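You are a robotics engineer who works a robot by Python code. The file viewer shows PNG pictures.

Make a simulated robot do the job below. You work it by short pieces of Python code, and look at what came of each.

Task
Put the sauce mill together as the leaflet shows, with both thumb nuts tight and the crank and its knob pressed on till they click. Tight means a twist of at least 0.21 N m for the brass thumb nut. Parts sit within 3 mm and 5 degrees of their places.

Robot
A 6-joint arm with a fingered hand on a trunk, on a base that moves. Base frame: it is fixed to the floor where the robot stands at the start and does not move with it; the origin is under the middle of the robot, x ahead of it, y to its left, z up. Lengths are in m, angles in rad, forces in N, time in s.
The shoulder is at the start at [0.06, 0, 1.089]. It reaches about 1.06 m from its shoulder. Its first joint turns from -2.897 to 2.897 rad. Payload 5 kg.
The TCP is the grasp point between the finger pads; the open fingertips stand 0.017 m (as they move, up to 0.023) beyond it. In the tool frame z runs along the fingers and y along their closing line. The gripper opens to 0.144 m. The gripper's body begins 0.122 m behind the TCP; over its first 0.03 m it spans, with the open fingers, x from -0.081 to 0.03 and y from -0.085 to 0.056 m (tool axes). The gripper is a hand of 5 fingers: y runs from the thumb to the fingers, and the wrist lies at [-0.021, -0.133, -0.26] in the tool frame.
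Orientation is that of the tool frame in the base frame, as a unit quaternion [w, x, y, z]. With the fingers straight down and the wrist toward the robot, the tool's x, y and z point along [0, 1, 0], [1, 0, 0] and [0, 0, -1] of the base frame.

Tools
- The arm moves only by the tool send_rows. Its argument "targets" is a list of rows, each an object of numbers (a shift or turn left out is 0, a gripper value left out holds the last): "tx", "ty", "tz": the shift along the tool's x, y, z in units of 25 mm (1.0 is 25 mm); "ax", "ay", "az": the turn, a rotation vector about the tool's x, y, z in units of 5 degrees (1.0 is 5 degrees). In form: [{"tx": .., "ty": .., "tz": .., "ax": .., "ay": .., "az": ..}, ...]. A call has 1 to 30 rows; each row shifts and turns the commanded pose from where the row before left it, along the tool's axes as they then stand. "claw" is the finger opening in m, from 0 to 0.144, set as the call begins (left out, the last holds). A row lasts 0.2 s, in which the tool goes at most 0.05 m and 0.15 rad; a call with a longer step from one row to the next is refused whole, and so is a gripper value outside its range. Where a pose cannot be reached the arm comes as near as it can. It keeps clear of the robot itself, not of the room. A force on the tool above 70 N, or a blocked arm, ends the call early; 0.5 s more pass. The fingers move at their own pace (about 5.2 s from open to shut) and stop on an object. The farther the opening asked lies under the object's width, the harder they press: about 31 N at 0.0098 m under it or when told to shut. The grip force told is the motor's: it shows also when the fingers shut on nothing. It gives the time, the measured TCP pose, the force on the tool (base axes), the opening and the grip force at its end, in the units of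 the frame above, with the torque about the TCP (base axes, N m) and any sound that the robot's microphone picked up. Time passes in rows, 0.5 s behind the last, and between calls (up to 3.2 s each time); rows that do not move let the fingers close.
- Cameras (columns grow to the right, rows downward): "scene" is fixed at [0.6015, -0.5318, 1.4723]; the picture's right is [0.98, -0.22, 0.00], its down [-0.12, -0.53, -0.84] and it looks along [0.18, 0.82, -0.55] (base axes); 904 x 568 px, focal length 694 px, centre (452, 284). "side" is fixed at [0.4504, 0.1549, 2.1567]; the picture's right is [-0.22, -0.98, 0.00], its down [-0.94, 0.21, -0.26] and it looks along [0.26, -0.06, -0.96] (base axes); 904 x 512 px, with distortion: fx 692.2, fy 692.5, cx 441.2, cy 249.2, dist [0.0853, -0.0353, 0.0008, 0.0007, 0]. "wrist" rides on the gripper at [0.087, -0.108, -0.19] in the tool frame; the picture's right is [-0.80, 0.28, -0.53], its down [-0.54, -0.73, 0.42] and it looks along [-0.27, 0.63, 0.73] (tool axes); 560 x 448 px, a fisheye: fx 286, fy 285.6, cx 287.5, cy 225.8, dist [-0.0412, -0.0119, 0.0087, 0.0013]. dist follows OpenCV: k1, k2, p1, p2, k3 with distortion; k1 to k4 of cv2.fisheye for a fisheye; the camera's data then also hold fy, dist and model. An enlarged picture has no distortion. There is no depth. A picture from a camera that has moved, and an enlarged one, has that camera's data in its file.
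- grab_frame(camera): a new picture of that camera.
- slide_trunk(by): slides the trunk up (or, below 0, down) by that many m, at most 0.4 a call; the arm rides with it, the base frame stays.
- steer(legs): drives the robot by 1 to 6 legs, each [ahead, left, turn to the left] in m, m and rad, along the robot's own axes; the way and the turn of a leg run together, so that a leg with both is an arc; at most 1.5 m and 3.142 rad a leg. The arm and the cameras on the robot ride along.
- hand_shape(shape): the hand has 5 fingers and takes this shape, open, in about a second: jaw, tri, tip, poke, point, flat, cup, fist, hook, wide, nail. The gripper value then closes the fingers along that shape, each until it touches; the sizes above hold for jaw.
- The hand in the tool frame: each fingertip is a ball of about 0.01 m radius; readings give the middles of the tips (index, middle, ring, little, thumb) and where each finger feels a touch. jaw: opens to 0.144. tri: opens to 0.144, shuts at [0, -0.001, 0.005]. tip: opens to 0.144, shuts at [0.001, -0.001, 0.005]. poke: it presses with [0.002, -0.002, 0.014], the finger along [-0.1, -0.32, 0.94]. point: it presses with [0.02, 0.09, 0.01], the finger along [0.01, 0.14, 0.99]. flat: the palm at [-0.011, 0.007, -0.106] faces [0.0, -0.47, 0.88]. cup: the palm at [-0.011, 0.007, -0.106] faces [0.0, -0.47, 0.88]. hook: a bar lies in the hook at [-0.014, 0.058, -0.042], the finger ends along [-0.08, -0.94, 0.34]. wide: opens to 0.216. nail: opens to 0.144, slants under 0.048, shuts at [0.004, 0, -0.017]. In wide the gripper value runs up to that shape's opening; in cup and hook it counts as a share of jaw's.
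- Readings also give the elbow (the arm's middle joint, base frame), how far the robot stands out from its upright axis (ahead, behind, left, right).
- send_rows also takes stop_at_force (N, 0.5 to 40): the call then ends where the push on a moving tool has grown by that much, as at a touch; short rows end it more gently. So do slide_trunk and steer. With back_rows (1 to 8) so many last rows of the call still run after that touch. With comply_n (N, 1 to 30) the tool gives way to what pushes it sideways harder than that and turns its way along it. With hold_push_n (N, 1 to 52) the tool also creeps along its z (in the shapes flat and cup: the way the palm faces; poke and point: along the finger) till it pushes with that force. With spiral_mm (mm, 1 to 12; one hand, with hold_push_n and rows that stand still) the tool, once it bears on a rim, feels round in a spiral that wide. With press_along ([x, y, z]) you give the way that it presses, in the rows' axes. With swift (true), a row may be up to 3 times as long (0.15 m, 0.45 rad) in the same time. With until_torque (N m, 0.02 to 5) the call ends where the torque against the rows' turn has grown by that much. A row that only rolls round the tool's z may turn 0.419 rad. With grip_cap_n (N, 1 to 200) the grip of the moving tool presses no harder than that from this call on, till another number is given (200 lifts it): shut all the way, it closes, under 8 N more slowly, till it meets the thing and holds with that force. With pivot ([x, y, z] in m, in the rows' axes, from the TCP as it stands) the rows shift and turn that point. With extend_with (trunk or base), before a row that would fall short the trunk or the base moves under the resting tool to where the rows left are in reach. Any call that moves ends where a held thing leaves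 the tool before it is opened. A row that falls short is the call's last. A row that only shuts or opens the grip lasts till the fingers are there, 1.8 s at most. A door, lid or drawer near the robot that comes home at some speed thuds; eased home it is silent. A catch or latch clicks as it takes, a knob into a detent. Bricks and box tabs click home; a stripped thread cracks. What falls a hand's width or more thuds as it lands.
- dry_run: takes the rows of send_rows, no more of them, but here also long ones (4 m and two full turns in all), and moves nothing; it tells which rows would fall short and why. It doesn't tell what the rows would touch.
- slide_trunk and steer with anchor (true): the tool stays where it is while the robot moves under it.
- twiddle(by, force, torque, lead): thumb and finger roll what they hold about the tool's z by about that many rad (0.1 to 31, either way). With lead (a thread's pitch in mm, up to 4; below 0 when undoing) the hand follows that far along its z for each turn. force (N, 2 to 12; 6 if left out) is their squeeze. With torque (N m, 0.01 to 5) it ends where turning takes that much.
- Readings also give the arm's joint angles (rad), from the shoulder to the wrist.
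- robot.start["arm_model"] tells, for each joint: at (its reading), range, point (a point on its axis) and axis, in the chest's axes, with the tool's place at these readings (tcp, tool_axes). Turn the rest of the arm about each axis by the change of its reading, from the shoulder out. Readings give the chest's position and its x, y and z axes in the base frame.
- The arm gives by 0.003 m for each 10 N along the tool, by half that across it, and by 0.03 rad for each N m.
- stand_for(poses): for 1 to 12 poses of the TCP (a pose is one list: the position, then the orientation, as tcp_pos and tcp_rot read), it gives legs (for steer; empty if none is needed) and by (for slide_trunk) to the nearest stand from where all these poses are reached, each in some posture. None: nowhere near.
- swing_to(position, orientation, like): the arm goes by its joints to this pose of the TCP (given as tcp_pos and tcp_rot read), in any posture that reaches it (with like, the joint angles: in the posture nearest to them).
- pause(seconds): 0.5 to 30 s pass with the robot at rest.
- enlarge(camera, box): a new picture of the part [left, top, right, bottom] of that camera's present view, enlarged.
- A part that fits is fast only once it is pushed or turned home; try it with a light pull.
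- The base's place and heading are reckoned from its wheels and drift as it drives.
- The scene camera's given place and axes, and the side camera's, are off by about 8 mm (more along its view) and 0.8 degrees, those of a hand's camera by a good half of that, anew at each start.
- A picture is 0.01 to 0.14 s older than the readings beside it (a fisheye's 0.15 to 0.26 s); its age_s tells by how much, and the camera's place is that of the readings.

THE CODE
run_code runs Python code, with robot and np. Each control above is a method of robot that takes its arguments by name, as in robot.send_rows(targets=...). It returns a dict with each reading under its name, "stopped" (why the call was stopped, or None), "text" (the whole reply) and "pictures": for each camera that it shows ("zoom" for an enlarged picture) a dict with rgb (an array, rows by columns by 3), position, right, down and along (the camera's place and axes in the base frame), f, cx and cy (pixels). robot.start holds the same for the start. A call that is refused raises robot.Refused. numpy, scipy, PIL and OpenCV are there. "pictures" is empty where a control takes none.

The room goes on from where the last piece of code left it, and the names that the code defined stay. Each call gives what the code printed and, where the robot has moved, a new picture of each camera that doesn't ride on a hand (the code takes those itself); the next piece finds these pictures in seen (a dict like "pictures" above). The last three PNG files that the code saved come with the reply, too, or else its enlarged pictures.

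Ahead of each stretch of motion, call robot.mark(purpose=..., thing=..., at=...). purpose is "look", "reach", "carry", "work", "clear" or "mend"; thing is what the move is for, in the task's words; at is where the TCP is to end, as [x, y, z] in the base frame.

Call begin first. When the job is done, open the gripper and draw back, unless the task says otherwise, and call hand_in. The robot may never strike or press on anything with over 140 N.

Request:
begin()

```text
The code runs in /workdir/runs/start0.
t: 0.0
tcp_pos: [0.5331, -0.0748, 1.1986]
tcp_rot: [-0.001, 0.707, 0.707, -0.001]
ft_force: [-0.4, -0.5, 0.4]
moment: [0.02, 0.03, 0.0]
grip_width: 0.1437
grip_force: 0.1
shape: jaw
fingertips: [[0.0087, 0.0813, 0.0053], [-0.0156, 0.0818, 0.0055], [-0.0396, 0.0836, 0.0003], [-0.0609, 0.0796, -0.0264], [0.0006, -0.0822, 0.003]]
joint angles: [0.278, -0.276, 0.0, 1.895, -0.073, 1.059, -0.641]
elbow: [0.0023, 0.0157, 1.4414]
trunk travel left (down, up): [-0.498, 0.092]
robot x, y, heading: [0.0, 0.0008, -0.001]
stands out: [0.641, 0.319, 0.319, 0.319]
chest position: [-0.0001, -0.001, 1.0895]
chest axes: [[1.0, 0.0, -0.0004], [0.0, 1.0, -0.0002], [0.0004, 0.0002, 1.0]]
at 0 s; pictures: scene, side
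```

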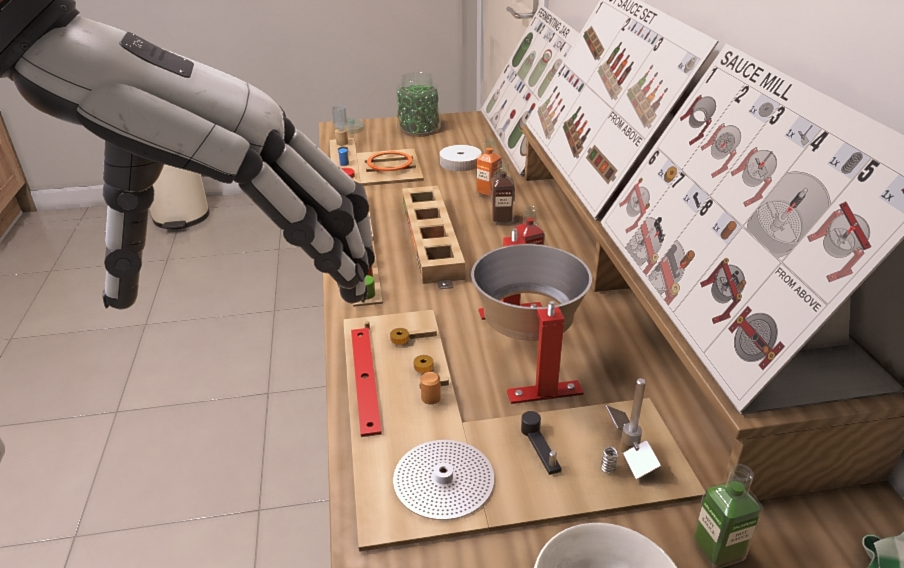

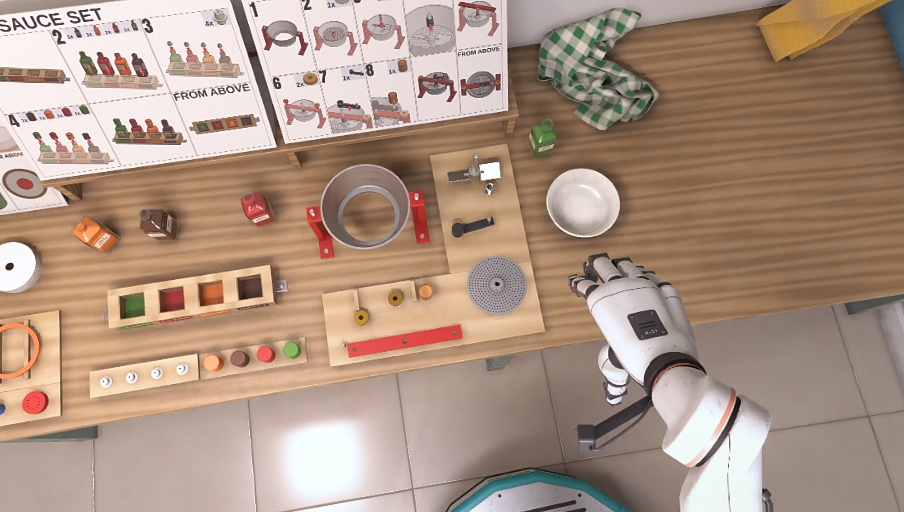

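```python
from PIL import Image
import json
print(robot.start.keys())
print(robot.start['arm_model'])
def save(p,name):
    Image.fromarray(p['rgb']).save(name)
r=robot.enlarge(camera='scene',box=[600,30,904,420]); save(r['pictures']['zoom'],'a.png'); print(r['text']); print({k:v for k,v in r['pictures']['zoom'].items() if k!='rgb'}, r['pictures']['zoom']['rgb'].shape)
r=robot.enlarge(camera='side',box=[240,0,520,150]); save(r['pictures']['zoom'],'b.png')
r=robot.enlarge(camera='side',box=[290,130,560,380]); save(r['pictures']['zoom'],'c.png')
```

```text
dict_keys(['stopped', 'text', 't', 'tcp_pos', 'tcp_rot', 'ft_force', 'moment', 'grip_width', 'grip_force', 'shape', 'fingertips', 'joint angles', 'elbow', 'trunk travel left (down, up)', 'robot x, y, heading', 'stands out', 'chest position', 'chest axes', 'pictures', 'arm_model'])
{'at': [0.27751, -0.27594, 0.0, 1.89543, -0.07383, 1.05941, -0.64001], 'range': [[-2.86234, 2.86234], [-1.46608, 2.05949], [0.0, 0.0], [0.03491, 2.56563], [-2.86234, 2.86234], [-2.86234, 2.86234], [-3.00197, 3.00197]], 'point': [[0.0596, -0.0002, -0.1714], [0.0596, -0.0003, 0.0003], [0.0317, 0.0076, 0.1024], [0.003, 0.0157, 0.3513], [0.1309, -0.0207, 0.384], [0.3989, -0.097, 0.3705], [0.4411, -0.097, 0.3146]], 'axis': [[0.0004, 0.0002, -1.0], [0.2739, 0.9618, 0.0003], [0.0, 0.0, 0.0], [0.2739, 0.9618, 0.0003], [0.9606, -0.2736, -0.0485], [0.714, 0.6946, -0.0878], [0.6022, 0.0001, -0.7983]], 'slides': [False, False, False, False, False, False, False], 'tcp': [0.5324, -0.0757, 0.1103], 'tool_axes': [[0.0, 1.0, 0.0002], [1.0, 0.0, 0.0005], [0.0005, 0.0002, -1.0]]}
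1.46 times; it has an f, cx and cy of its own
{'position': array([ 0.6015, -0.5318,  1.4723]), 'right': array([ 0.9765, -0.2154,  0.    ]), 'down': array([-0.118 , -0.5349, -0.8366]), 'along': array([ 0.1802,  0.817 , -0.5478]), 'f': 1010.2, 'cx': 245.7, 'cy': 369.9, 'age_s': 0.049} (568, 904, 3)
at 0 s; pictures: a.png, b.png, c.png
```

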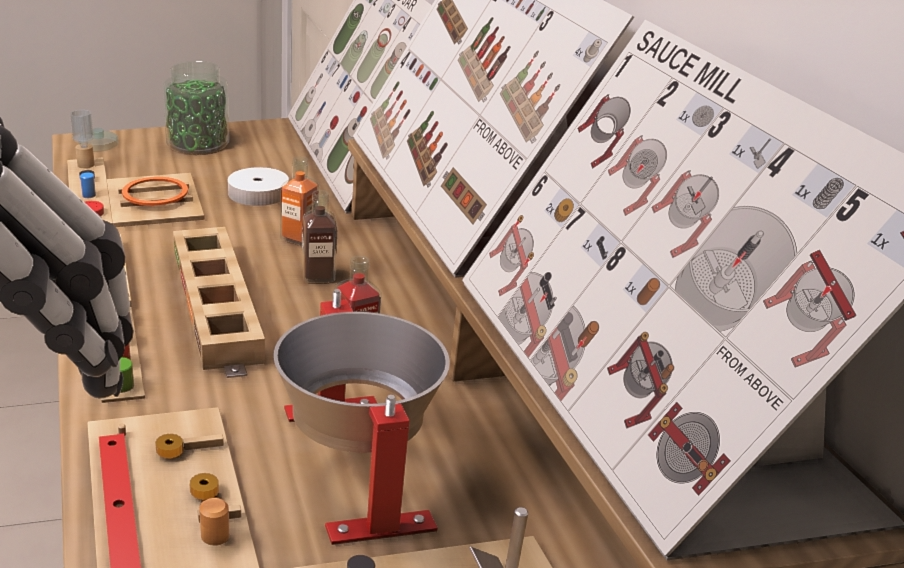

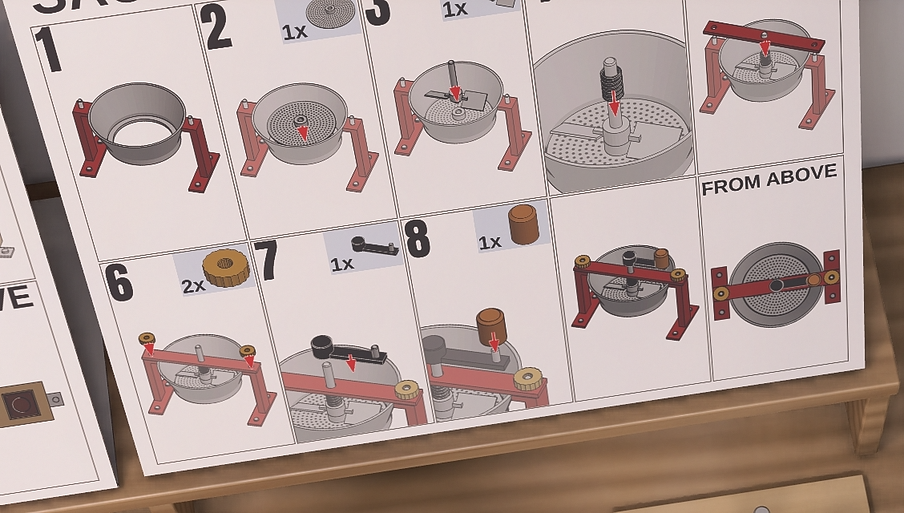

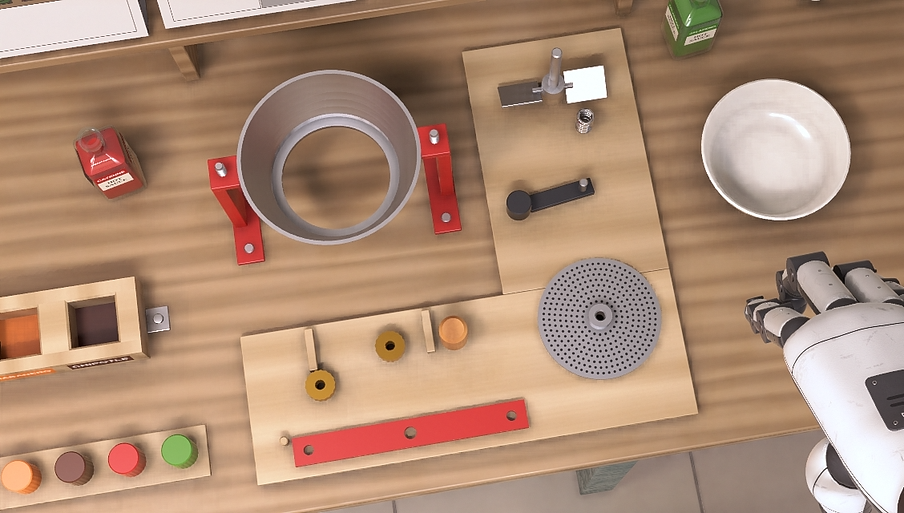

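```python
Z={}
def zoom(cam,box,name):
    r=robot.enlarge(camera=cam,box=box); p=r['pictures']['zoom']; Z[name]=p; save(p,name+'.png'); print(name,r['text'],p['f'],p['cx'],p['cy']); return p
zoom('side',[300,0,450,85],'a')
zoom('side',[270,60,420,145],'b')
zoom('side',[380,30,530,115],'c')
```

```text
a 6.07 times; it has an f, cx and cy of its own 4199.0 850.8 1499.4
b 6.07 times; it has an f, cx and cy of its own 4199.0 1032.0 1141.0
c 6.05 times; it has an f, cx and cy of its own 4187.5 369.0 1318.4
at 0 s; pictures: a.png, b.png, c.png
```

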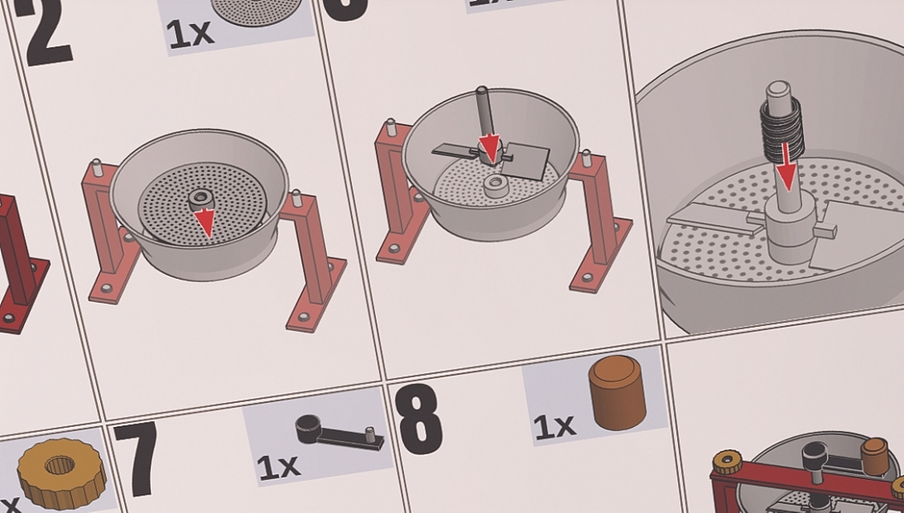

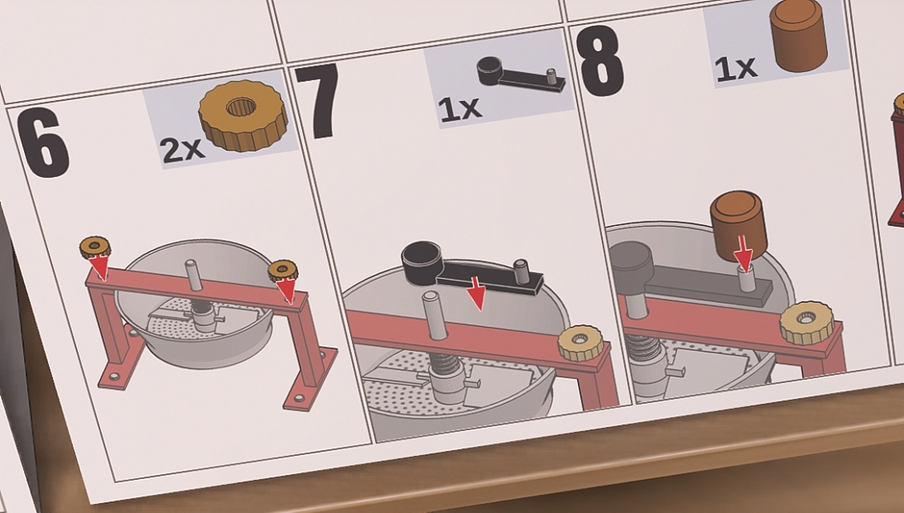

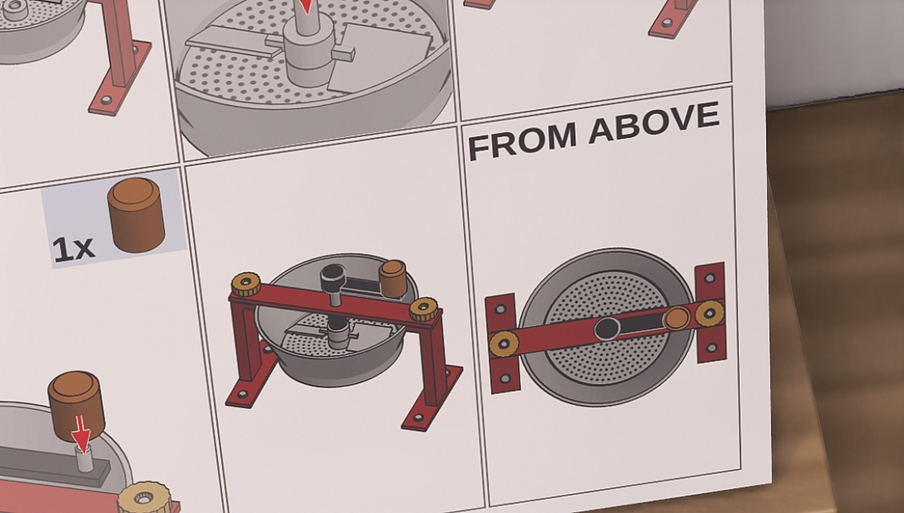

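```python
zoom('scene',[690,80,850,200],'a')
zoom('scene',[740,130,904,290],'b')
zoom('scene',[680,250,830,380],'c')
```

```text
a 4.73 times; it has an f, cx and cy of its own 3283.2 -1053.2 965.6
b 3.55 times; it has an f, cx and cy of its own 2462.4 -700.6 546.7
c 4.37 times; it has an f, cx and cy of its own 3030.7 -871.9 148.6
at 0 s; pictures: a.png, b.png, c.png
```

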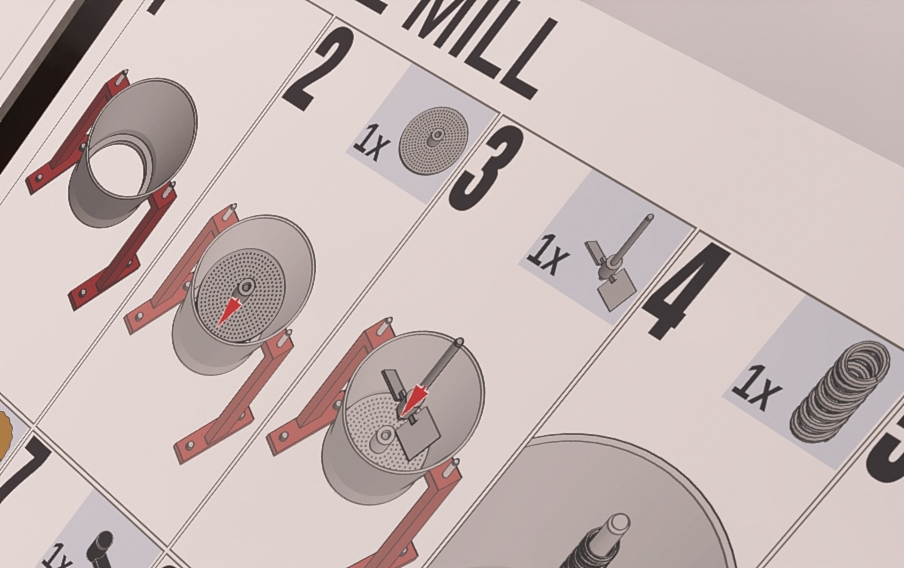

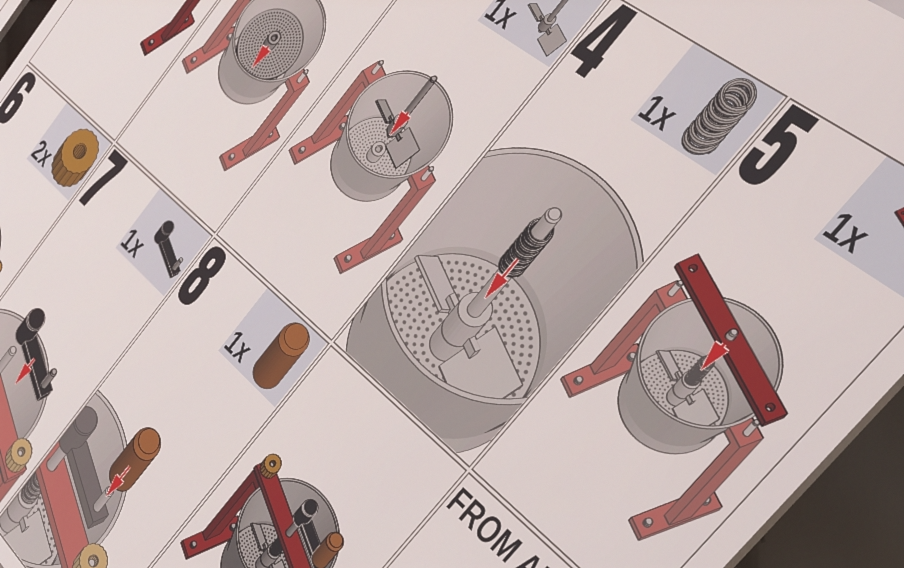

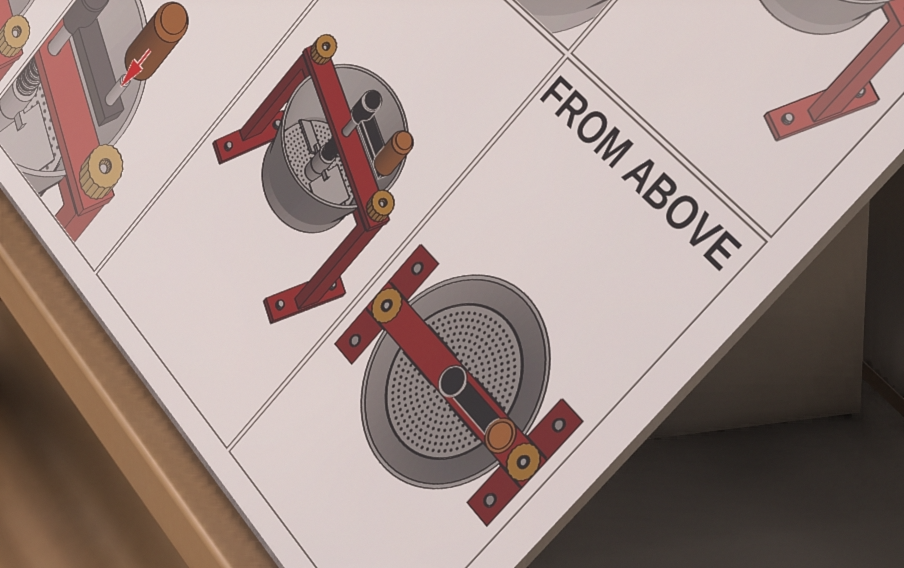

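```python
zoom('scene',[510,370,690,490],'s1')
zoom('scene',[330,310,510,440],'s2')
zoom('scene',[440,220,620,410],'s3')
```

```text
s1 4.73 times; it has an f, cx and cy of its own 3283.2 -248.5 -407.1
s2 4.37 times; it has an f, cx and cy of its own 3030.7 591.8 -113.6
s3 2.99 times; it has an f, cx and cy of its own 2073.6 218.8 191.3
at 0 s; pictures: s1.png, s2.png, s3.png
```

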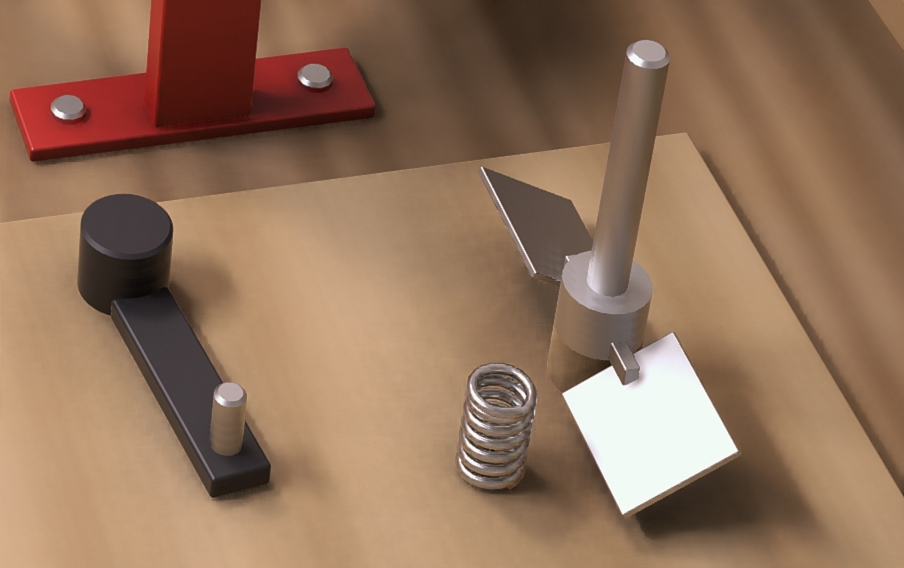

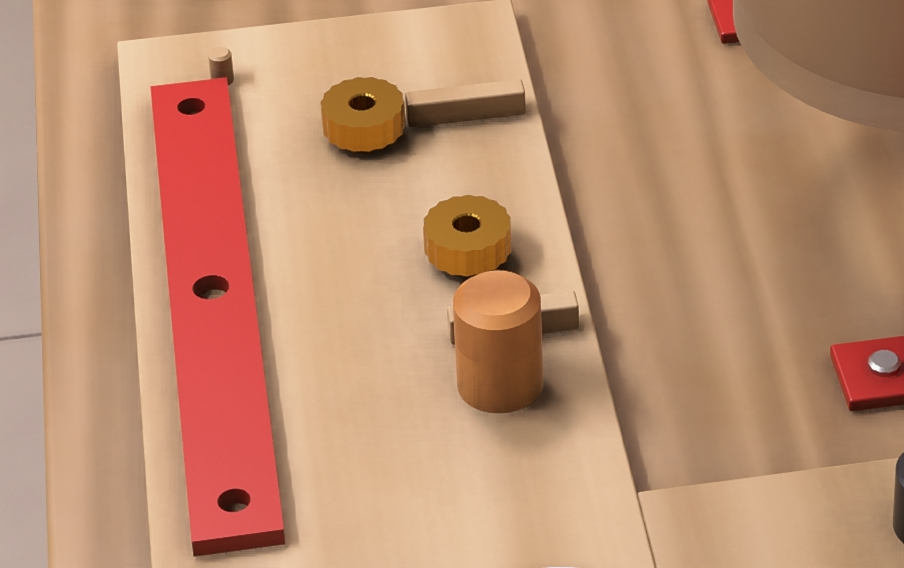

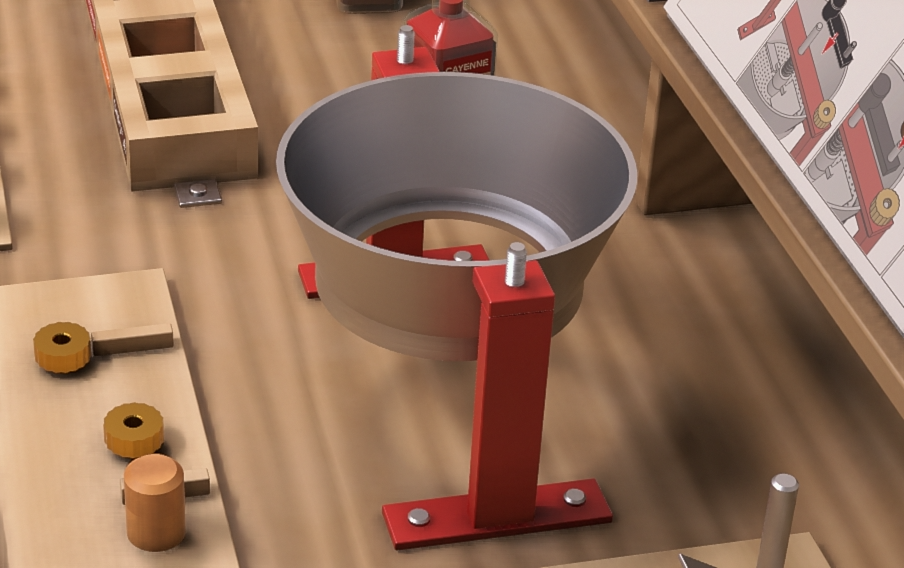

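```python
zoom('side',[400,145,560,245],'t1')
zoom('side',[320,275,480,365],'t2')
zoom('side',[290,160,450,265],'t3')
```

```text
t1 5.14 times; it has an f, cx and cy of its own 3557.0 253.3 534.3
t2 5.66 times; it has an f, cx and cy of its own 3917.1 684.2 -142.8
t3 4.89 times; it has an f, cx and cy of its own 3384.9 798.8 435.6
at 0 s; pictures: t1.png, t2.png, t3.png
```

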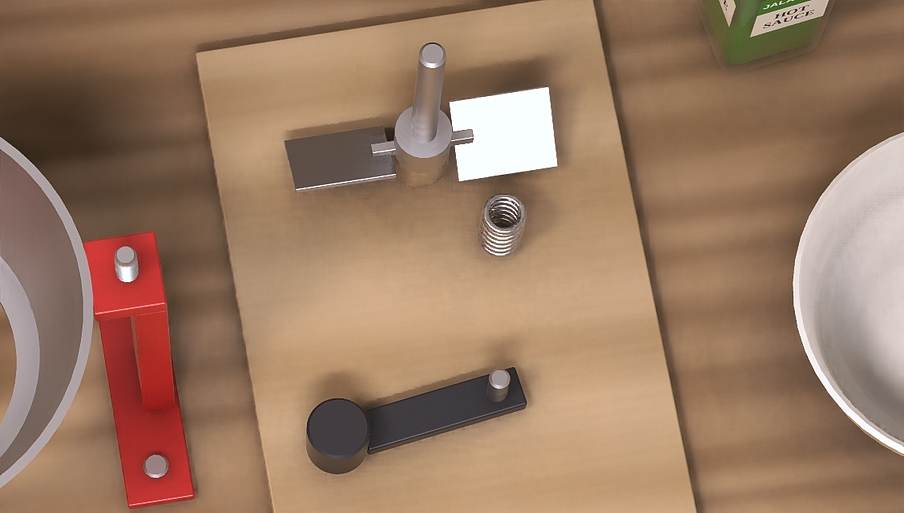

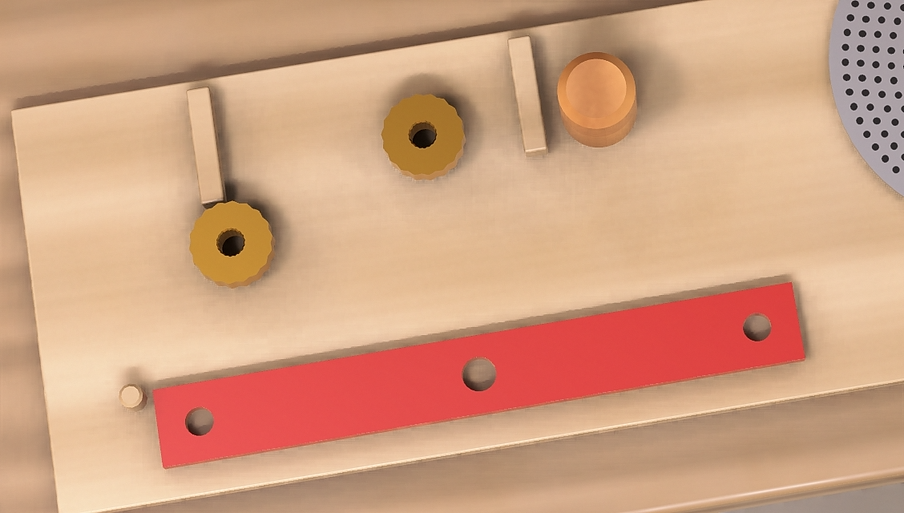

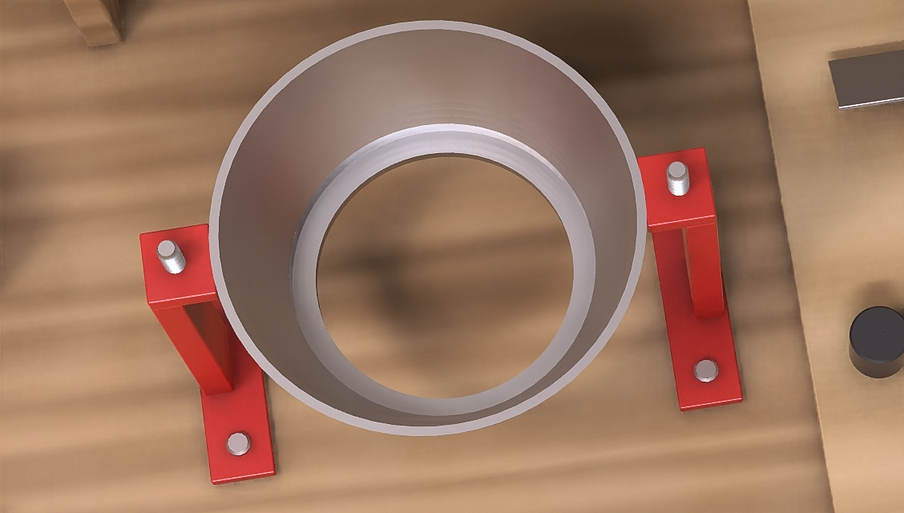

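```python
zoom('scene',[350,420,530,555],'s4')
zoom('side',[430,245,580,340],'t4')
r=robot.grab_frame(camera='wrist'); p=r['pictures']['wrist']; Z['w0']=p; save(p,'w0.png'); print({k:v for k,v in p.items() if k!='rgb'})
for c in ['scene','side']:
    print({k:v for k,v in robot.start['pictures'][c].items() if k!='rgb'})
```

```text
s4 4.21 times; it has an f, cx and cy of its own 2918.4 502.5 -572.2
t4 5.41 times; it has an f, cx and cy of its own 3744.4 108.2 22.5
{'position': array([0.424 , 0.0131, 1.3895]), 'right': array([ 0.2855, -0.7961,  0.5336]), 'down': array([-0.7244, -0.5439, -0.4237]), 'along': array([ 0.6275, -0.2657, -0.732 ]), 'f': 286.0, 'cx': 287.5, 'cy': 225.8, 'fy': 285.6, 'dist': array([-0.0412, -0.0119,  0.0087,  0.0013]), 'model': 'fisheye', 'age_s': 0.234}
{'position': array([ 0.6015, -0.5318,  1.4723]), 'right': array([ 0.9765, -0.2154,  0.    ]), 'down': array([-0.118 , -0.5349, -0.8366]), 'along': array([ 0.1802,  0.817 , -0.5478]), 'f': 693.6, 'cx': 452.0, 'cy': 284.0, 'age_s': 0.049}
{'position': array([0.4504, 0.1549, 2.1567]), 'right': array([-0.2176, -0.976 ,  0.    ]), 'down': array([-0.9414,  0.2098, -0.264 ]), 'along': array([ 0.2576, -0.0574, -0.9645]), 'f': 692.2, 'cx': 441.2, 'cy': 249.2, 'fy': 692.5, 'dist': array([ 0.0853, -0.0353,  0.0008,  0.0007,  0.    ]), 'model': 'radial', 'age_s': 0.038}
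at 0 s; pictures: s4.png, t4.png, w0.png
```

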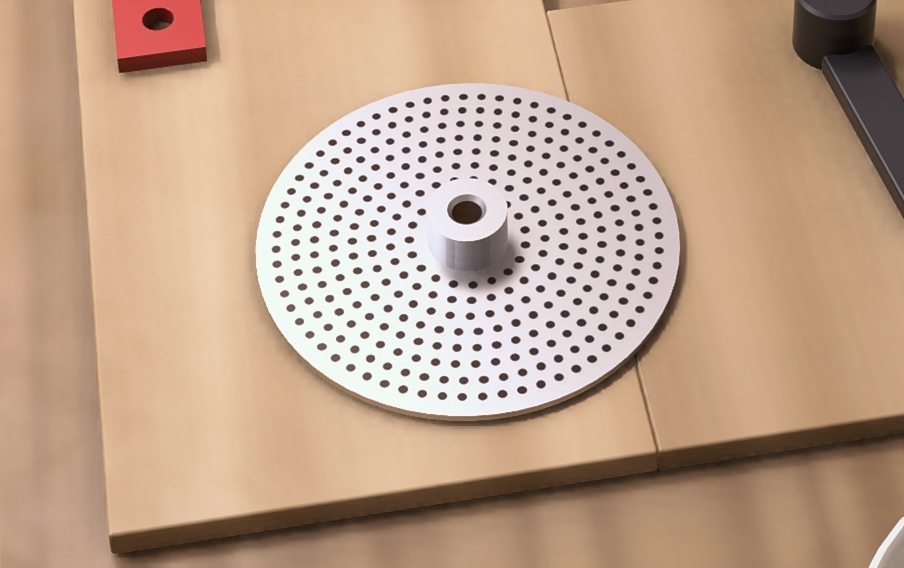

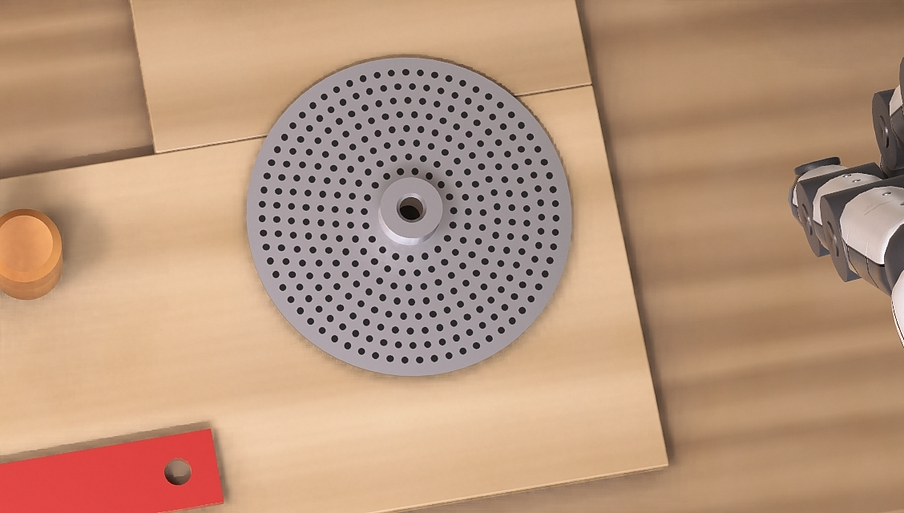

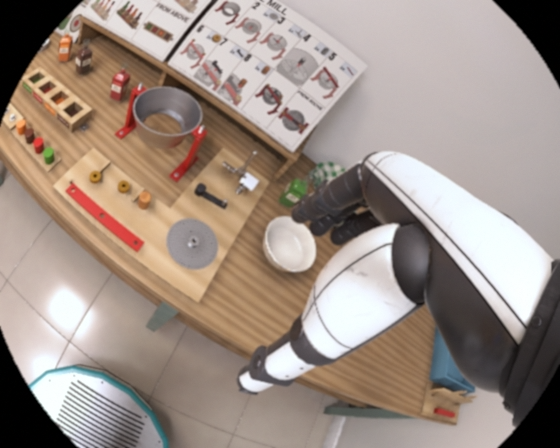

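```python
zoom('wrist',[40,140,180,260],'w1')
zoom('wrist',[150,140,280,300],'w2')
zoom('wrist',[100,70,230,190],'w3')
for n in ['w1','w2','w3']: print({k:v for k,v in Z[n].items() if k!='rgb'},Z[n]['rgb'].shape)
```

```text
w1 2.10 times; it has an f, cx and cy of its own 599.5 798.7 366.0
w2 3.07 times; it has an f, cx and cy of its own 878.2 532.7 301.5
w3 2.68 times; it has an f, cx and cy of its own 765.4 717.0 627.1
{'position': array([0.424 , 0.0131, 1.3895]), 'right': array([ 0.2855, -0.7961,  0.5336]), 'down': array([-0.7244, -0.5439, -0.4237]), 'along': array([ 0.6275, -0.2657, -0.732 ]), 'f': 599.5, 'cx': 798.7, 'cy': 366.0, 'age_s': 0.234} (560, 560, 3)
{'position': array([0.424 , 0.0131, 1.3895]), 'right': array([ 0.2855, -0.7961,  0.5336]), 'down': array([-0.7244, -0.5439, -0.4237]), 'along': array([ 0.6275, -0.2657, -0.732 ]), 'f': 878.2, 'cx': 532.7, 'cy': 301.5, 'age_s': 0.234} (560, 560, 3)
{'position': array([0.424 , 0.0131, 1.3895]), 'right': array([ 0.2855, -0.7961,  0.5336]), 'down': array([-0.7244, -0.5439, -0.4237]), 'along': array([ 0.6275, -0.2657, -0.732 ]), 'f': 765.4, 'cx': 717.0, 'cy': 627.1, 'age_s': 0.234} (560, 560, 3)
at 0 s; pictures: w1.png, w2.png, w3.png
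```

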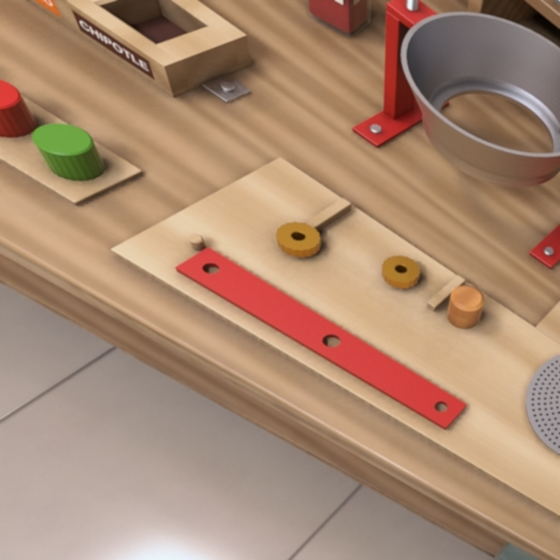

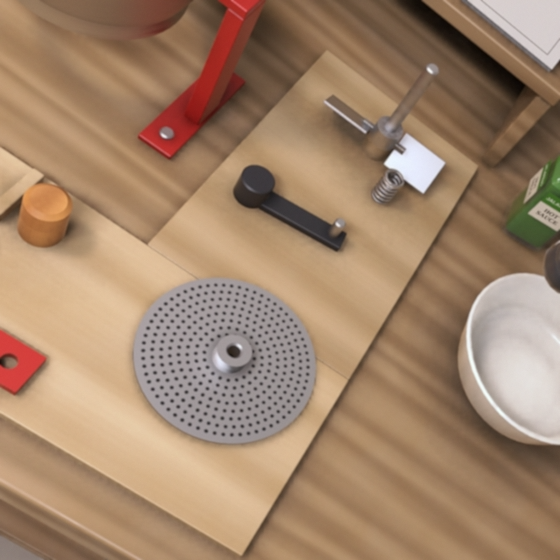

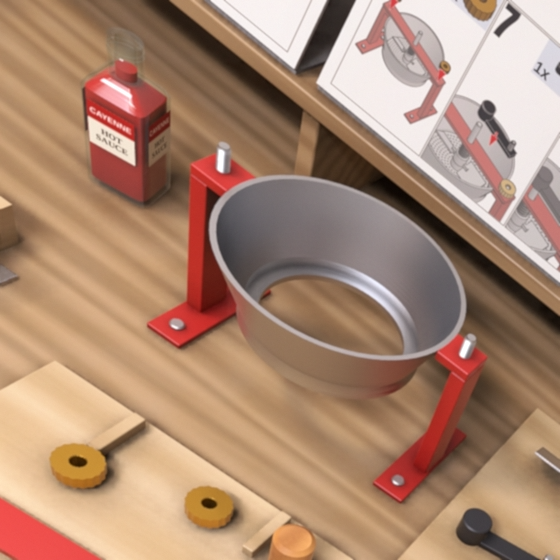

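```python
import cv2
from scipy.spatial.transform import Rotation as Rot
from scipy.optimize import least_squares
CAM={}  # name -> camera id
def camid(n): return CAM.get(n) or {'s':'scene','t':'side','w':'wrist'}[n[0]]
corr={'scene':np.zeros(6),'side':np.zeros(6),'wrist':np.zeros(6)}
def campose(n,c=None):
    p=Z[n]; c=(c or corr)[camid(n)]
    R=np.array([p['right'],p['down'],p['along']]).T
    u,_,vt=np.linalg.svd(R); R=u@vt
    return np.array(p['position'])+R@c[:3], R@Rot.from_rotvec(c[3:]).as_matrix()
def proj(n,X,c=None):
    p=Z[n]; o,R=campose(n,c); x=(np.asarray(X)-o)@R
    return np.stack([p['f']*x[...,0]/x[...,2]+p['cx'],p['f']*x[...,1]/x[...,2]+p['cy']],-1)
def ray(n,uv,c=None):
    p=Z[n]; o,R=campose(n,c); d=R@np.array([(uv[0]-p['cx'])/p['f'],(uv[1]-p['cy'])/p['f'],1]); return o,d/np.linalg.norm(d)
def tri(obs,c=None):
    A=np.zeros((3,3));b=np.zeros(3)
    for n,uv in obs.items():
        o,d=ray(n,uv,c); M=np.eye(3)-np.outer(d,d);A+=M;b+=M@o
    return np.linalg.solve(A,b)
def onz(n,uv,z):
    o,d=ray(n,uv); return o+d*(z-o[2])/d[2]
OBS={
'shaft':dict(s1=(647.5,51),t1=(432,53),w2=(432.5,68.5)),
'hub':dict(s1=(126,223),t1=(337,427),w2=(256,180)),
'pin':dict(s1=(230,391),t1=(499,378),w2=(338.5,224)),
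'spring':dict(s1=(501,388),t1=(505,212),w2=(393,180)),
'boltR':dict(s1=(68,106),s3=(418.5,515),t1=(155.5,465),t3=(706,369.5),w2=(167,133),w3=(398,480)),
'boltL':dict(t3=(238,442),w3=(177,324),w1=(376,128.5)),
'studR':dict(s3=(517,247),t1=(125.5,256),t3=(677.5,170),w3=(471,338)),
'studL':dict(s3=(405.5,29),t3=(166.5,249),w3=(223,146)),
'nut1':dict(s2=(362,102),t2=(230.5,242),w1=(298,236.5),w3=(78,461.5)),
'nut2':dict(s2=(466.5,223),t2=(423,134.5),w1=(401,268.5),w3=(209,503.5)),
'knob':dict(s2=(497,293),t2=(597,87),w1=(467,298),w2=(45,201)),
'barL':dict(s2=(191,106),t2=(199.5,421),w1=(211,268)),
'barM':dict(s2=(210.5,287),t2=(479,374),w1=(331.5,340.5)),
'barR':dict(s2=(233.5,500),t2=(757.5,327),w1=(441,406.5),s4=(157.5,18.5),t4=(177.5,471.5)),
'disc':dict(s4=(466.5,209),t4=(410.5,206.5),w2=(234,350.5)),
'cA1':dict(s2=(118,42),t2=(12,110),w1=(113,250)),
'cA2':dict(s4=(110,537),t4=(667,465),w2=(242,554)),
'cB1':dict(s1=(686,133),t1=(197,52),w2=(329,52)),
'cAB':dict(s4=(656,453),t4=(592,86),w2=(346,379)),
'cA3':dict(s3=(163,268),w1=(280,158),w3=(55,361)),
}
EXTRA=[]
def ba(verbose=True):
    global corr,P
    names=list(OBS); X0=np.array([tri(OBS[k]) for k in names])
    def unpack(x): return {'scene':x[:6],'side':x[6:12],'wrist':x[12:18]}, dict(zip(names,x[18:].reshape(-1,3)))
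    def res(x):
        c,Pp=unpack(x); r=[]
        cp={}
        for k in names:
            for n,uv in OBS[k].items():
                if n not in cp: cp[n]=campose(n,c)
                o,R=cp[n]; p=Z[n]; xx=(Pp[k]-o)@R
                e=np.array([p['f']*xx[0]/xx[2]+p['cx']-uv[0],p['f']*xx[1]/xx[2]+p['cy']-uv[1]])
                sig=np.hypot(1.0,(0.0004*p['f']/xx[2]) if camid(n)=='wrist' else 0)
                r+=list(e/sig)
        for k,s in (('scene',1),('side',1),('wrist',.55)):
            r+=list(c[k][:3]/(np.array([.005,.005,.008])*s))+list(c[k][3:]/(0.008*s))
        for a,b in [('barL','barR'),('barL','barM'),('cA1','cA2'),('cA1','cB1'),('cA1','cAB'),('cA1','cA3'),('studL','studR'),('boltL','boltR'),('nut1','nut2')]:
            r.append((Pp[a][2]-Pp[b][2])/0.0003)
        for f in EXTRA: r+=list(f(c,Pp))
        return np.array(r)
    s=least_squares(res,np.r_[corr['scene'],corr['side'],corr['wrist'],X0.ravel()],loss='soft_l1',x_scale=0.01)
    corr,P=unpack(s.x)
    cov=np.linalg.inv(s.jac.T@s.jac); sd=np.sqrt(np.diag(cov))[18:].reshape(-1,3)
    if verbose:
        for k in corr: print(k,np.round(corr[k][:3]*1000,1),np.round(np.degrees(corr[k][3:]),2))
        for i,k in enumerate(names): print(k,np.round(P[k],4),np.round(sd[i]*1000,1),{n:np.round(proj(n,P[k])-uv,1).tolist() for n,uv in OBS[k].items()})
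ba()
```

```text
scene [-0.9  0.9 -3.5] [-0.15 -0.44  0.86]
side [-2.6  0.7  3. ] [-0.46 -0.33 -0.43]
wrist [ 0.6 -0.2  0. ] [-0.1  -0.19  0.17]
shaft [ 0.9253 -0.0057  0.9539] [5.  3.8 5.3] {'s1': [0.4, -0.3], 't1': [0.2, 0.5], 'w2': [-0.8, 0.4]}
hub [0.8192 0.0513 0.8684] [4.4 3.8 6. ] {'s1': [0.1, 0.1], 't1': [-0.2, 0.6], 'w2': [1.1, -1.1]}
pin [ 0.8246 -0.0123  0.8715] [4.4 3.7 5.9] {'s1': [-0.5, 0.3], 't1': [-0.2, -0.3], 'w2': [0.8, -1.5]}
spring [ 0.8874 -0.0291  0.8745] [4.8 3.8 5.9] {'s1': [0.1, 0.1], 't1': [-0.1, 0.6], 'w2': [0.6, -1.5]}
boltR [0.8256 0.1203 0.8466] [4.6 4.1 6.2] {'s1': [-0.2, -0.2], 's3': [0.0, 0.2], 't1': [0.3, -0.4], 't3': [0.0, -0.3], 'w2': [-0.8, -0.0], 'w3': [-0.4, 0.2]}
boltL [0.8353 0.3093 0.8467] [5.  5.2 6.2] {'t3': [-0.1, -0.1], 'w3': [0.1, 0.2], 'w1': [-0.2, 0.3]}
studR [0.8616 0.1193 0.9863] [4.6 3.9 5. ] {'s3': [-0.6, -0.2], 't1': [0.2, -0.8], 't3': [-0.2, 0.0], 'w3': [-0.0, 0.7]}
studL [0.871  0.3064 0.9864] [5.  4.9 5.1] {'s3': [-0.2, -0.1], 't3': [-0.5, -0.0], 'w3': [0.9, 1.4]}
nut1 [0.6892 0.2658 0.8616] [4.1 4.7 6.1] {'s2': [-0.3, 0.1], 't2': [-0.1, -0.3], 'w1': [0.2, -0.1], 'w3': [-0.1, 0.2]}
nut2 [0.7115 0.1961 0.8616] [4.1 4.2 6. ] {'s2': [-0.4, -0.1], 't2': [-0.2, -0.6], 'w1': [-0.1, 0.8], 'w3': [0.1, 0.1]}
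knob [0.7104 0.1364 0.8832] [3.9 3.9 5.8] {'s2': [-0.3, 0.3], 't2': [-0.5, 0.6], 'w1': [1.4, -1.1], 'w2': [3.8, -0.8]}
barL [0.634  0.2872 0.8539] [4.  4.8 6.1] {'s2': [-0.2, 0.3], 't2': [-0.3, -0.4], 'w1': [-0.0, 0.5]}
barM [0.6299 0.1937 0.8539] [3.7 4.2 6.1] {'s2': [-0.2, -0.0], 't2': [-0.0, -0.4], 'w1': [-0.2, 0.4]}
barR [0.6258 0.1001 0.8539] [3.6 3.7 6.1] {'s2': [-0.1, -0.1], 't2': [-0.4, -0.2], 'w1': [-0.1, 0.2], 's4': [-0.1, 0.0], 't4': [0.4, -0.1]}
disc [6.986e-01 4.000e-04 8.621e-01] [3.7 3.5 6. ] {'s4': [0.6, -0.2], 't4': [0.3, 0.7], 'w2': [-0.4, -0.1]}
cA1 [0.6168 0.3412 0.8461] [4.3 5.6 6.2] {'s2': [9.0, -1.9], 't2': [38.8, 398.8], 'w1': [-0.4, -4.3]}
cA2 [ 0.5931 -0.0682  0.8461] [3.3 3.4 6.2] {'s4': [0.5, -0.0], 't4': [0.3, 0.1], 'w2': [-2.0, 0.9]}
cB1 [0.988  0.0702 0.8461] [5.7 4.2 6.2] {'s1': [0.1, 0.3], 't1': [0.2, 0.0], 'w2': [-2.7, -0.7]}
cAB [ 0.7314 -0.0753  0.846 ] [3.8 3.5 6.2] {'s4': [0.0, -0.1], 't4': [-0.3, -0.1], 'w2': [0.6, 1.5]}
cA3 [0.7524 0.3327 0.8461] [4.6 5.4 6.2] {'s3': [0.2, 0.8], 'w1': [-0.1, -0.4], 'w3': [-0.4, 0.0]}
at 0 s; pictures: none, as the robot has not moved
```

```python
OBS['cA3']['t2']=OBS['cA1'].pop('t2')
ba()
def rad(n,X,px):
    o,R=campose(n); return px*((np.array(X)-o)@R)[2]/Z[n]['f']*1000
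def dist_axis(n,uv,X):
    o,d=ray(n,uv); nn=np.cross(d,[0,0,1]); nn/=np.linalg.norm(nn); return (np.array(X)-o)@nn*1000
def z_on_axis(n,uv,X,r=0):
    o,d=ray(n,uv); h=np.linalg.norm(d[:2]); t=((np.array(X)-o)[:2]@d[:2]/h - r)/h; return (o+t*d)[2]
print('shaft',dist_axis('s1',(625,60),P['shaft']),dist_axis('s1',(669,60),P['shaft']))
print('rotor hub',dist_axis('s1',(561,283),P['shaft']),dist_axis('s1',(652,290),P['shaft']), 'top',z_on_axis('s1',(607,283),P['shaft']),'bot',z_on_axis('s1',(600,359),P['shaft'],0.011), 'stand bot', z_on_axis('s1',(547,365),P['shaft']))
print('spring',dist_axis('s1',(466,390),P['spring']),dist_axis('s1',(537,395),P['spring']),'in',dist_axis('s1',(476,390),P['spring']),dist_axis('s1',(527,392),P['spring']),'bot',z_on_axis('s1',(497,490),P['spring'],0.009))
print('crank hub',dist_axis('s1',(80,230),P['hub']),dist_axis('s1',(173,230),P['hub']),'bot',z_on_axis('s1',(120,312),P['hub'],0.012))
print('pin',dist_axis('s1',(213,400),P['pin']),dist_axis('s1',(246,400),P['pin']),'bot',z_on_axis('s1',(228,455),P['pin'],0.004))
print('nut',dist_axis('s2',(321,105),P['nut1']),dist_axis('s2',(404,102),P['nut1']),'hole',dist_axis('s2',(348,102),P['nut1']),'bot',z_on_axis('s2',(364,151),P['nut1'],0.014))
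print('knob',dist_axis('s2',(453,303),P['knob']),dist_axis('s2',(541,300),P['knob']),'bot',z_on_axis('s2',(500,411),P['knob'],0.014))
print('disc hub',dist_axis('s4',(426,212),P['disc']),dist_axis('s4',(508,212),P['disc']),'hole',dist_axis('s4',(447,209),P['disc']),dist_axis('s4',(452,212),P['disc']),'bot',z_on_axis('s4',(468,271),P['disc'],0.011))
for uv in [(247,215),(573,215),(410,57),(410,376)]: print('disc rim',onz('t4',uv,0.8485)-P['disc'])
for uv in [(152,390),(791,282),(804,357),(164,466)]: print('bar corner',onz('t2',uv,P['barM'][2]))
print('bar thick',z_on_axis('s2',(194,556),onz('s2',(193,542),P['barM'][2])))
print('tray thick',z_on_axis('s4',(112,553),P['cA2']))
print('stud',dist_axis('s3',(507,260),P['studR']),dist_axis('s3',(526,260),P['studR']),z_on_axis('s3',(515,287),P['studR'],0.004))
C=(P['studL']+P['studR'])/2; print(C, np.linalg.norm(P['studL']-P['studR']),np.linalg.norm(P['barL']-P['barR']))
def circ(X,r,z=None,n=72):
    a=np.linspace(0,2*np.pi,n); return np.stack([X[0]+r*np.cos(a),X[1]+r*np.sin(a),np.full(n,X[2] if z is None else z)],1)
def fitcirc(obs,x0):
    def res(x): return [np.linalg.norm(onz(n,uv,x[2])[:2]-x[:2])-x[3] for n,uv in obs]
    s=least_squares(res,x0); return s.x,np.round(s.fun*1000,1)
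print('rim',fitcirc([('t3',u) for u in [(209,230),(648,225),(430,20),(425,436)]]+[('s3',u) for u in [(277,165),(637,178),(450,72),(440,265)]],[*C,0.08]))
print('hole',fitcirc([('t3',u) for u in [(316,275),(574,272),(445,152),(445,398)]]+[('s3',u) for u in [(450,211)]],[*C,0.05]))
```

```text
scene [-0.3 -0.5 -4.7] [-0.33 -0.37  0.72]
side [-4.4  1.6  3.2] [-0.34 -0.17 -0.45]
wrist [0.8 0.2 0.9] [-0.06  0.02  0.09]
shaft [ 0.9267 -0.0078  0.9543] [4.9 3.5 5.3] {'s1': [0.4, -0.2], 't1': [0.2, 0.5], 'w2': [-0.7, 0.3]}
hub [0.8208 0.049  0.8682] [4.3 3.5 5.9] {'s1': [0.1, 0.1], 't1': [-0.1, 0.6], 'w2': [1.0, -1.2]}
pin [ 0.8262 -0.0147  0.8716] [4.3 3.4 5.9] {'s1': [-0.5, 0.3], 't1': [-0.2, -0.4], 'w2': [0.8, -1.6]}
spring [ 0.889  -0.0315  0.8748] [4.7 3.5 5.9] {'s1': [0.1, 0.1], 't1': [-0.1, 0.5], 'w2': [0.6, -1.6]}
boltR [0.8272 0.118  0.8462] [4.5 3.8 6.1] {'s1': [-0.1, -0.1], 's3': [0.1, 0.3], 't1': [0.3, -0.3], 't3': [0.0, -0.2], 'w2': [-0.9, -0.0], 'w3': [-0.5, 0.2]}
boltL [0.8368 0.3069 0.8462] [4.9 4.9 6.1] {'t3': [0.1, -0.0], 'w3': [0.1, -0.2], 'w1': [-0.2, -0.0]}
studR [0.8631 0.1173 0.9859] [4.6 3.6 5. ] {'s3': [-0.3, 0.1], 't1': [0.1, -0.6], 't3': [-0.3, 0.2], 'w3': [-0.1, 0.7]}
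studL [0.8723 0.3045 0.9859] [4.9 4.7 5. ] {'s3': [-0.0, -0.8], 't3': [-0.3, 0.2], 'w3': [1.0, 1.0]}
nut1 [0.6907 0.2635 0.8604] [3.9 4.4 6. ] {'s2': [-0.1, -0.2], 't2': [0.1, -0.1], 'w1': [0.1, -0.1], 'w3': [-0.1, 0.1]}
nut2 [0.7131 0.1939 0.8605] [3.9 4.  6. ] {'s2': [-0.1, 0.1], 't2': [-0.2, -0.3], 'w1': [-0.2, 0.8], 'w3': [-0.1, 0.2]}
knob [0.7119 0.1342 0.8825] [3.8 3.7 5.8] {'s2': [-0.2, 0.3], 't2': [-0.5, 0.7], 'w1': [1.3, -1.2], 'w2': [3.6, -0.8]}
barL [0.6355 0.2849 0.8528] [3.8 4.5 6.1] {'s2': [-0.1, -0.4], 't2': [0.1, -0.2], 'w1': [-0.1, 0.4]}
barM [0.6314 0.1914 0.8528] [3.6 4.  6.1] {'s2': [-0.0, -0.1], 't2': [0.1, -0.2], 'w1': [-0.3, 0.4]}
barR [0.6273 0.0979 0.8529] [3.4 3.5 6. ] {'s2': [0.0, 0.1], 't2': [-0.5, -0.1], 'w1': [-0.3, 0.2], 's4': [0.0, 0.3], 't4': [0.3, -0.0]}
disc [ 0.7001 -0.002   0.8618] [3.6 3.3 6. ] {'s4': [0.5, -0.1], 't4': [0.3, 0.6], 'w2': [-0.5, -0.2]}
cA1 [0.6151 0.3356 0.8463] [3.8 5.  6.1] {'s2': [0.3, 0.5], 'w1': [-0.7, -0.2]}
cA2 [ 0.5946 -0.0708  0.8462] [3.2 3.2 6.1] {'s4': [0.1, -0.5], 't4': [0.9, -0.3], 'w2': [-1.7, 0.9]}
cB1 [0.9896 0.0677 0.8463] [5.6 3.9 6.1] {'s1': [0.1, 0.3], 't1': [0.2, 0.0], 'w2': [-2.7, -0.8]}
cAB [ 0.7329 -0.0778  0.8462] [3.8 3.3 6.1] {'s4': [-0.2, -0.2], 't4': [-0.2, -0.3], 'w2': [0.7, 1.4]}
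cA3 [0.7534 0.3292 0.8462] [4.4 5.  6.1] {'s3': [-0.4, -0.0], 'w1': [0.5, -0.3], 'w3': [0.4, 0.2], 't2': [-0.2, 0.1]}
shaft 4.758057850088992 -5.060123785391735
rotor hub 10.61259515559005 -11.066398472460087 top 0.8780153827667854 bot 0.8627859972332826 stand bot 0.8455403697034579
spring 8.050071270843548 -8.509549923044188 in 5.727779474918592 -6.105164373536253 bot 0.8495789283959387
crank hub 11.736770311671664 -12.126161580256339 bot 0.8482270267744801
pin 3.745716948384029 -4.135615615929582 bot 0.8537753816820807
nut 13.573581112389915 -13.915303909723654 hole 4.600501119768685 bot 0.8507544812797165
knob 13.006470408732488 -12.956825158938175 bot 0.8487281248734299
disc hub 11.134545316152233 -11.092483568721015 hole 5.419819310431713 4.094340388089318 bot 0.8497880966202533
disc rim [ 0.01200261  0.05598404 -0.01333486]
disc rim [-0.01231087 -0.05740747 -0.01333486]
disc rim [ 0.05634419 -0.01405257 -0.01333486]
disc rim [-0.05644768  0.01257617 -0.01333486]
bar corner [0.64887447 0.29853337 0.85275509]
bar corner [0.63963409 0.08353798 0.85275509]
bar corner [0.61425086 0.08473834 0.85275509]
bar corner [0.62336793 0.29904872 0.85275509]
bar thick 0.8472660932931797
tray thick 0.839602621544843
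stud 3.523002480099044 -4.173017110549757 0.9686949532935722
[0.86770838 0.2109035  0.98590918] 0.18734357662478457 0.1871974347241483
rim (array([0.86797983, 0.21055618, 0.9682349 , 0.08065611]), array([ 0.2,  0.2, -0.1,  0.2, -0.3, -0. , -0.1, -0.1]))
hole (array([0.84480483, 0.2077499 , 0.9773338 , 0.04698756]), array([-0., -0.,  0.,  0.,  0.]))
at 0 s; pictures: none, as the robot has not moved
```

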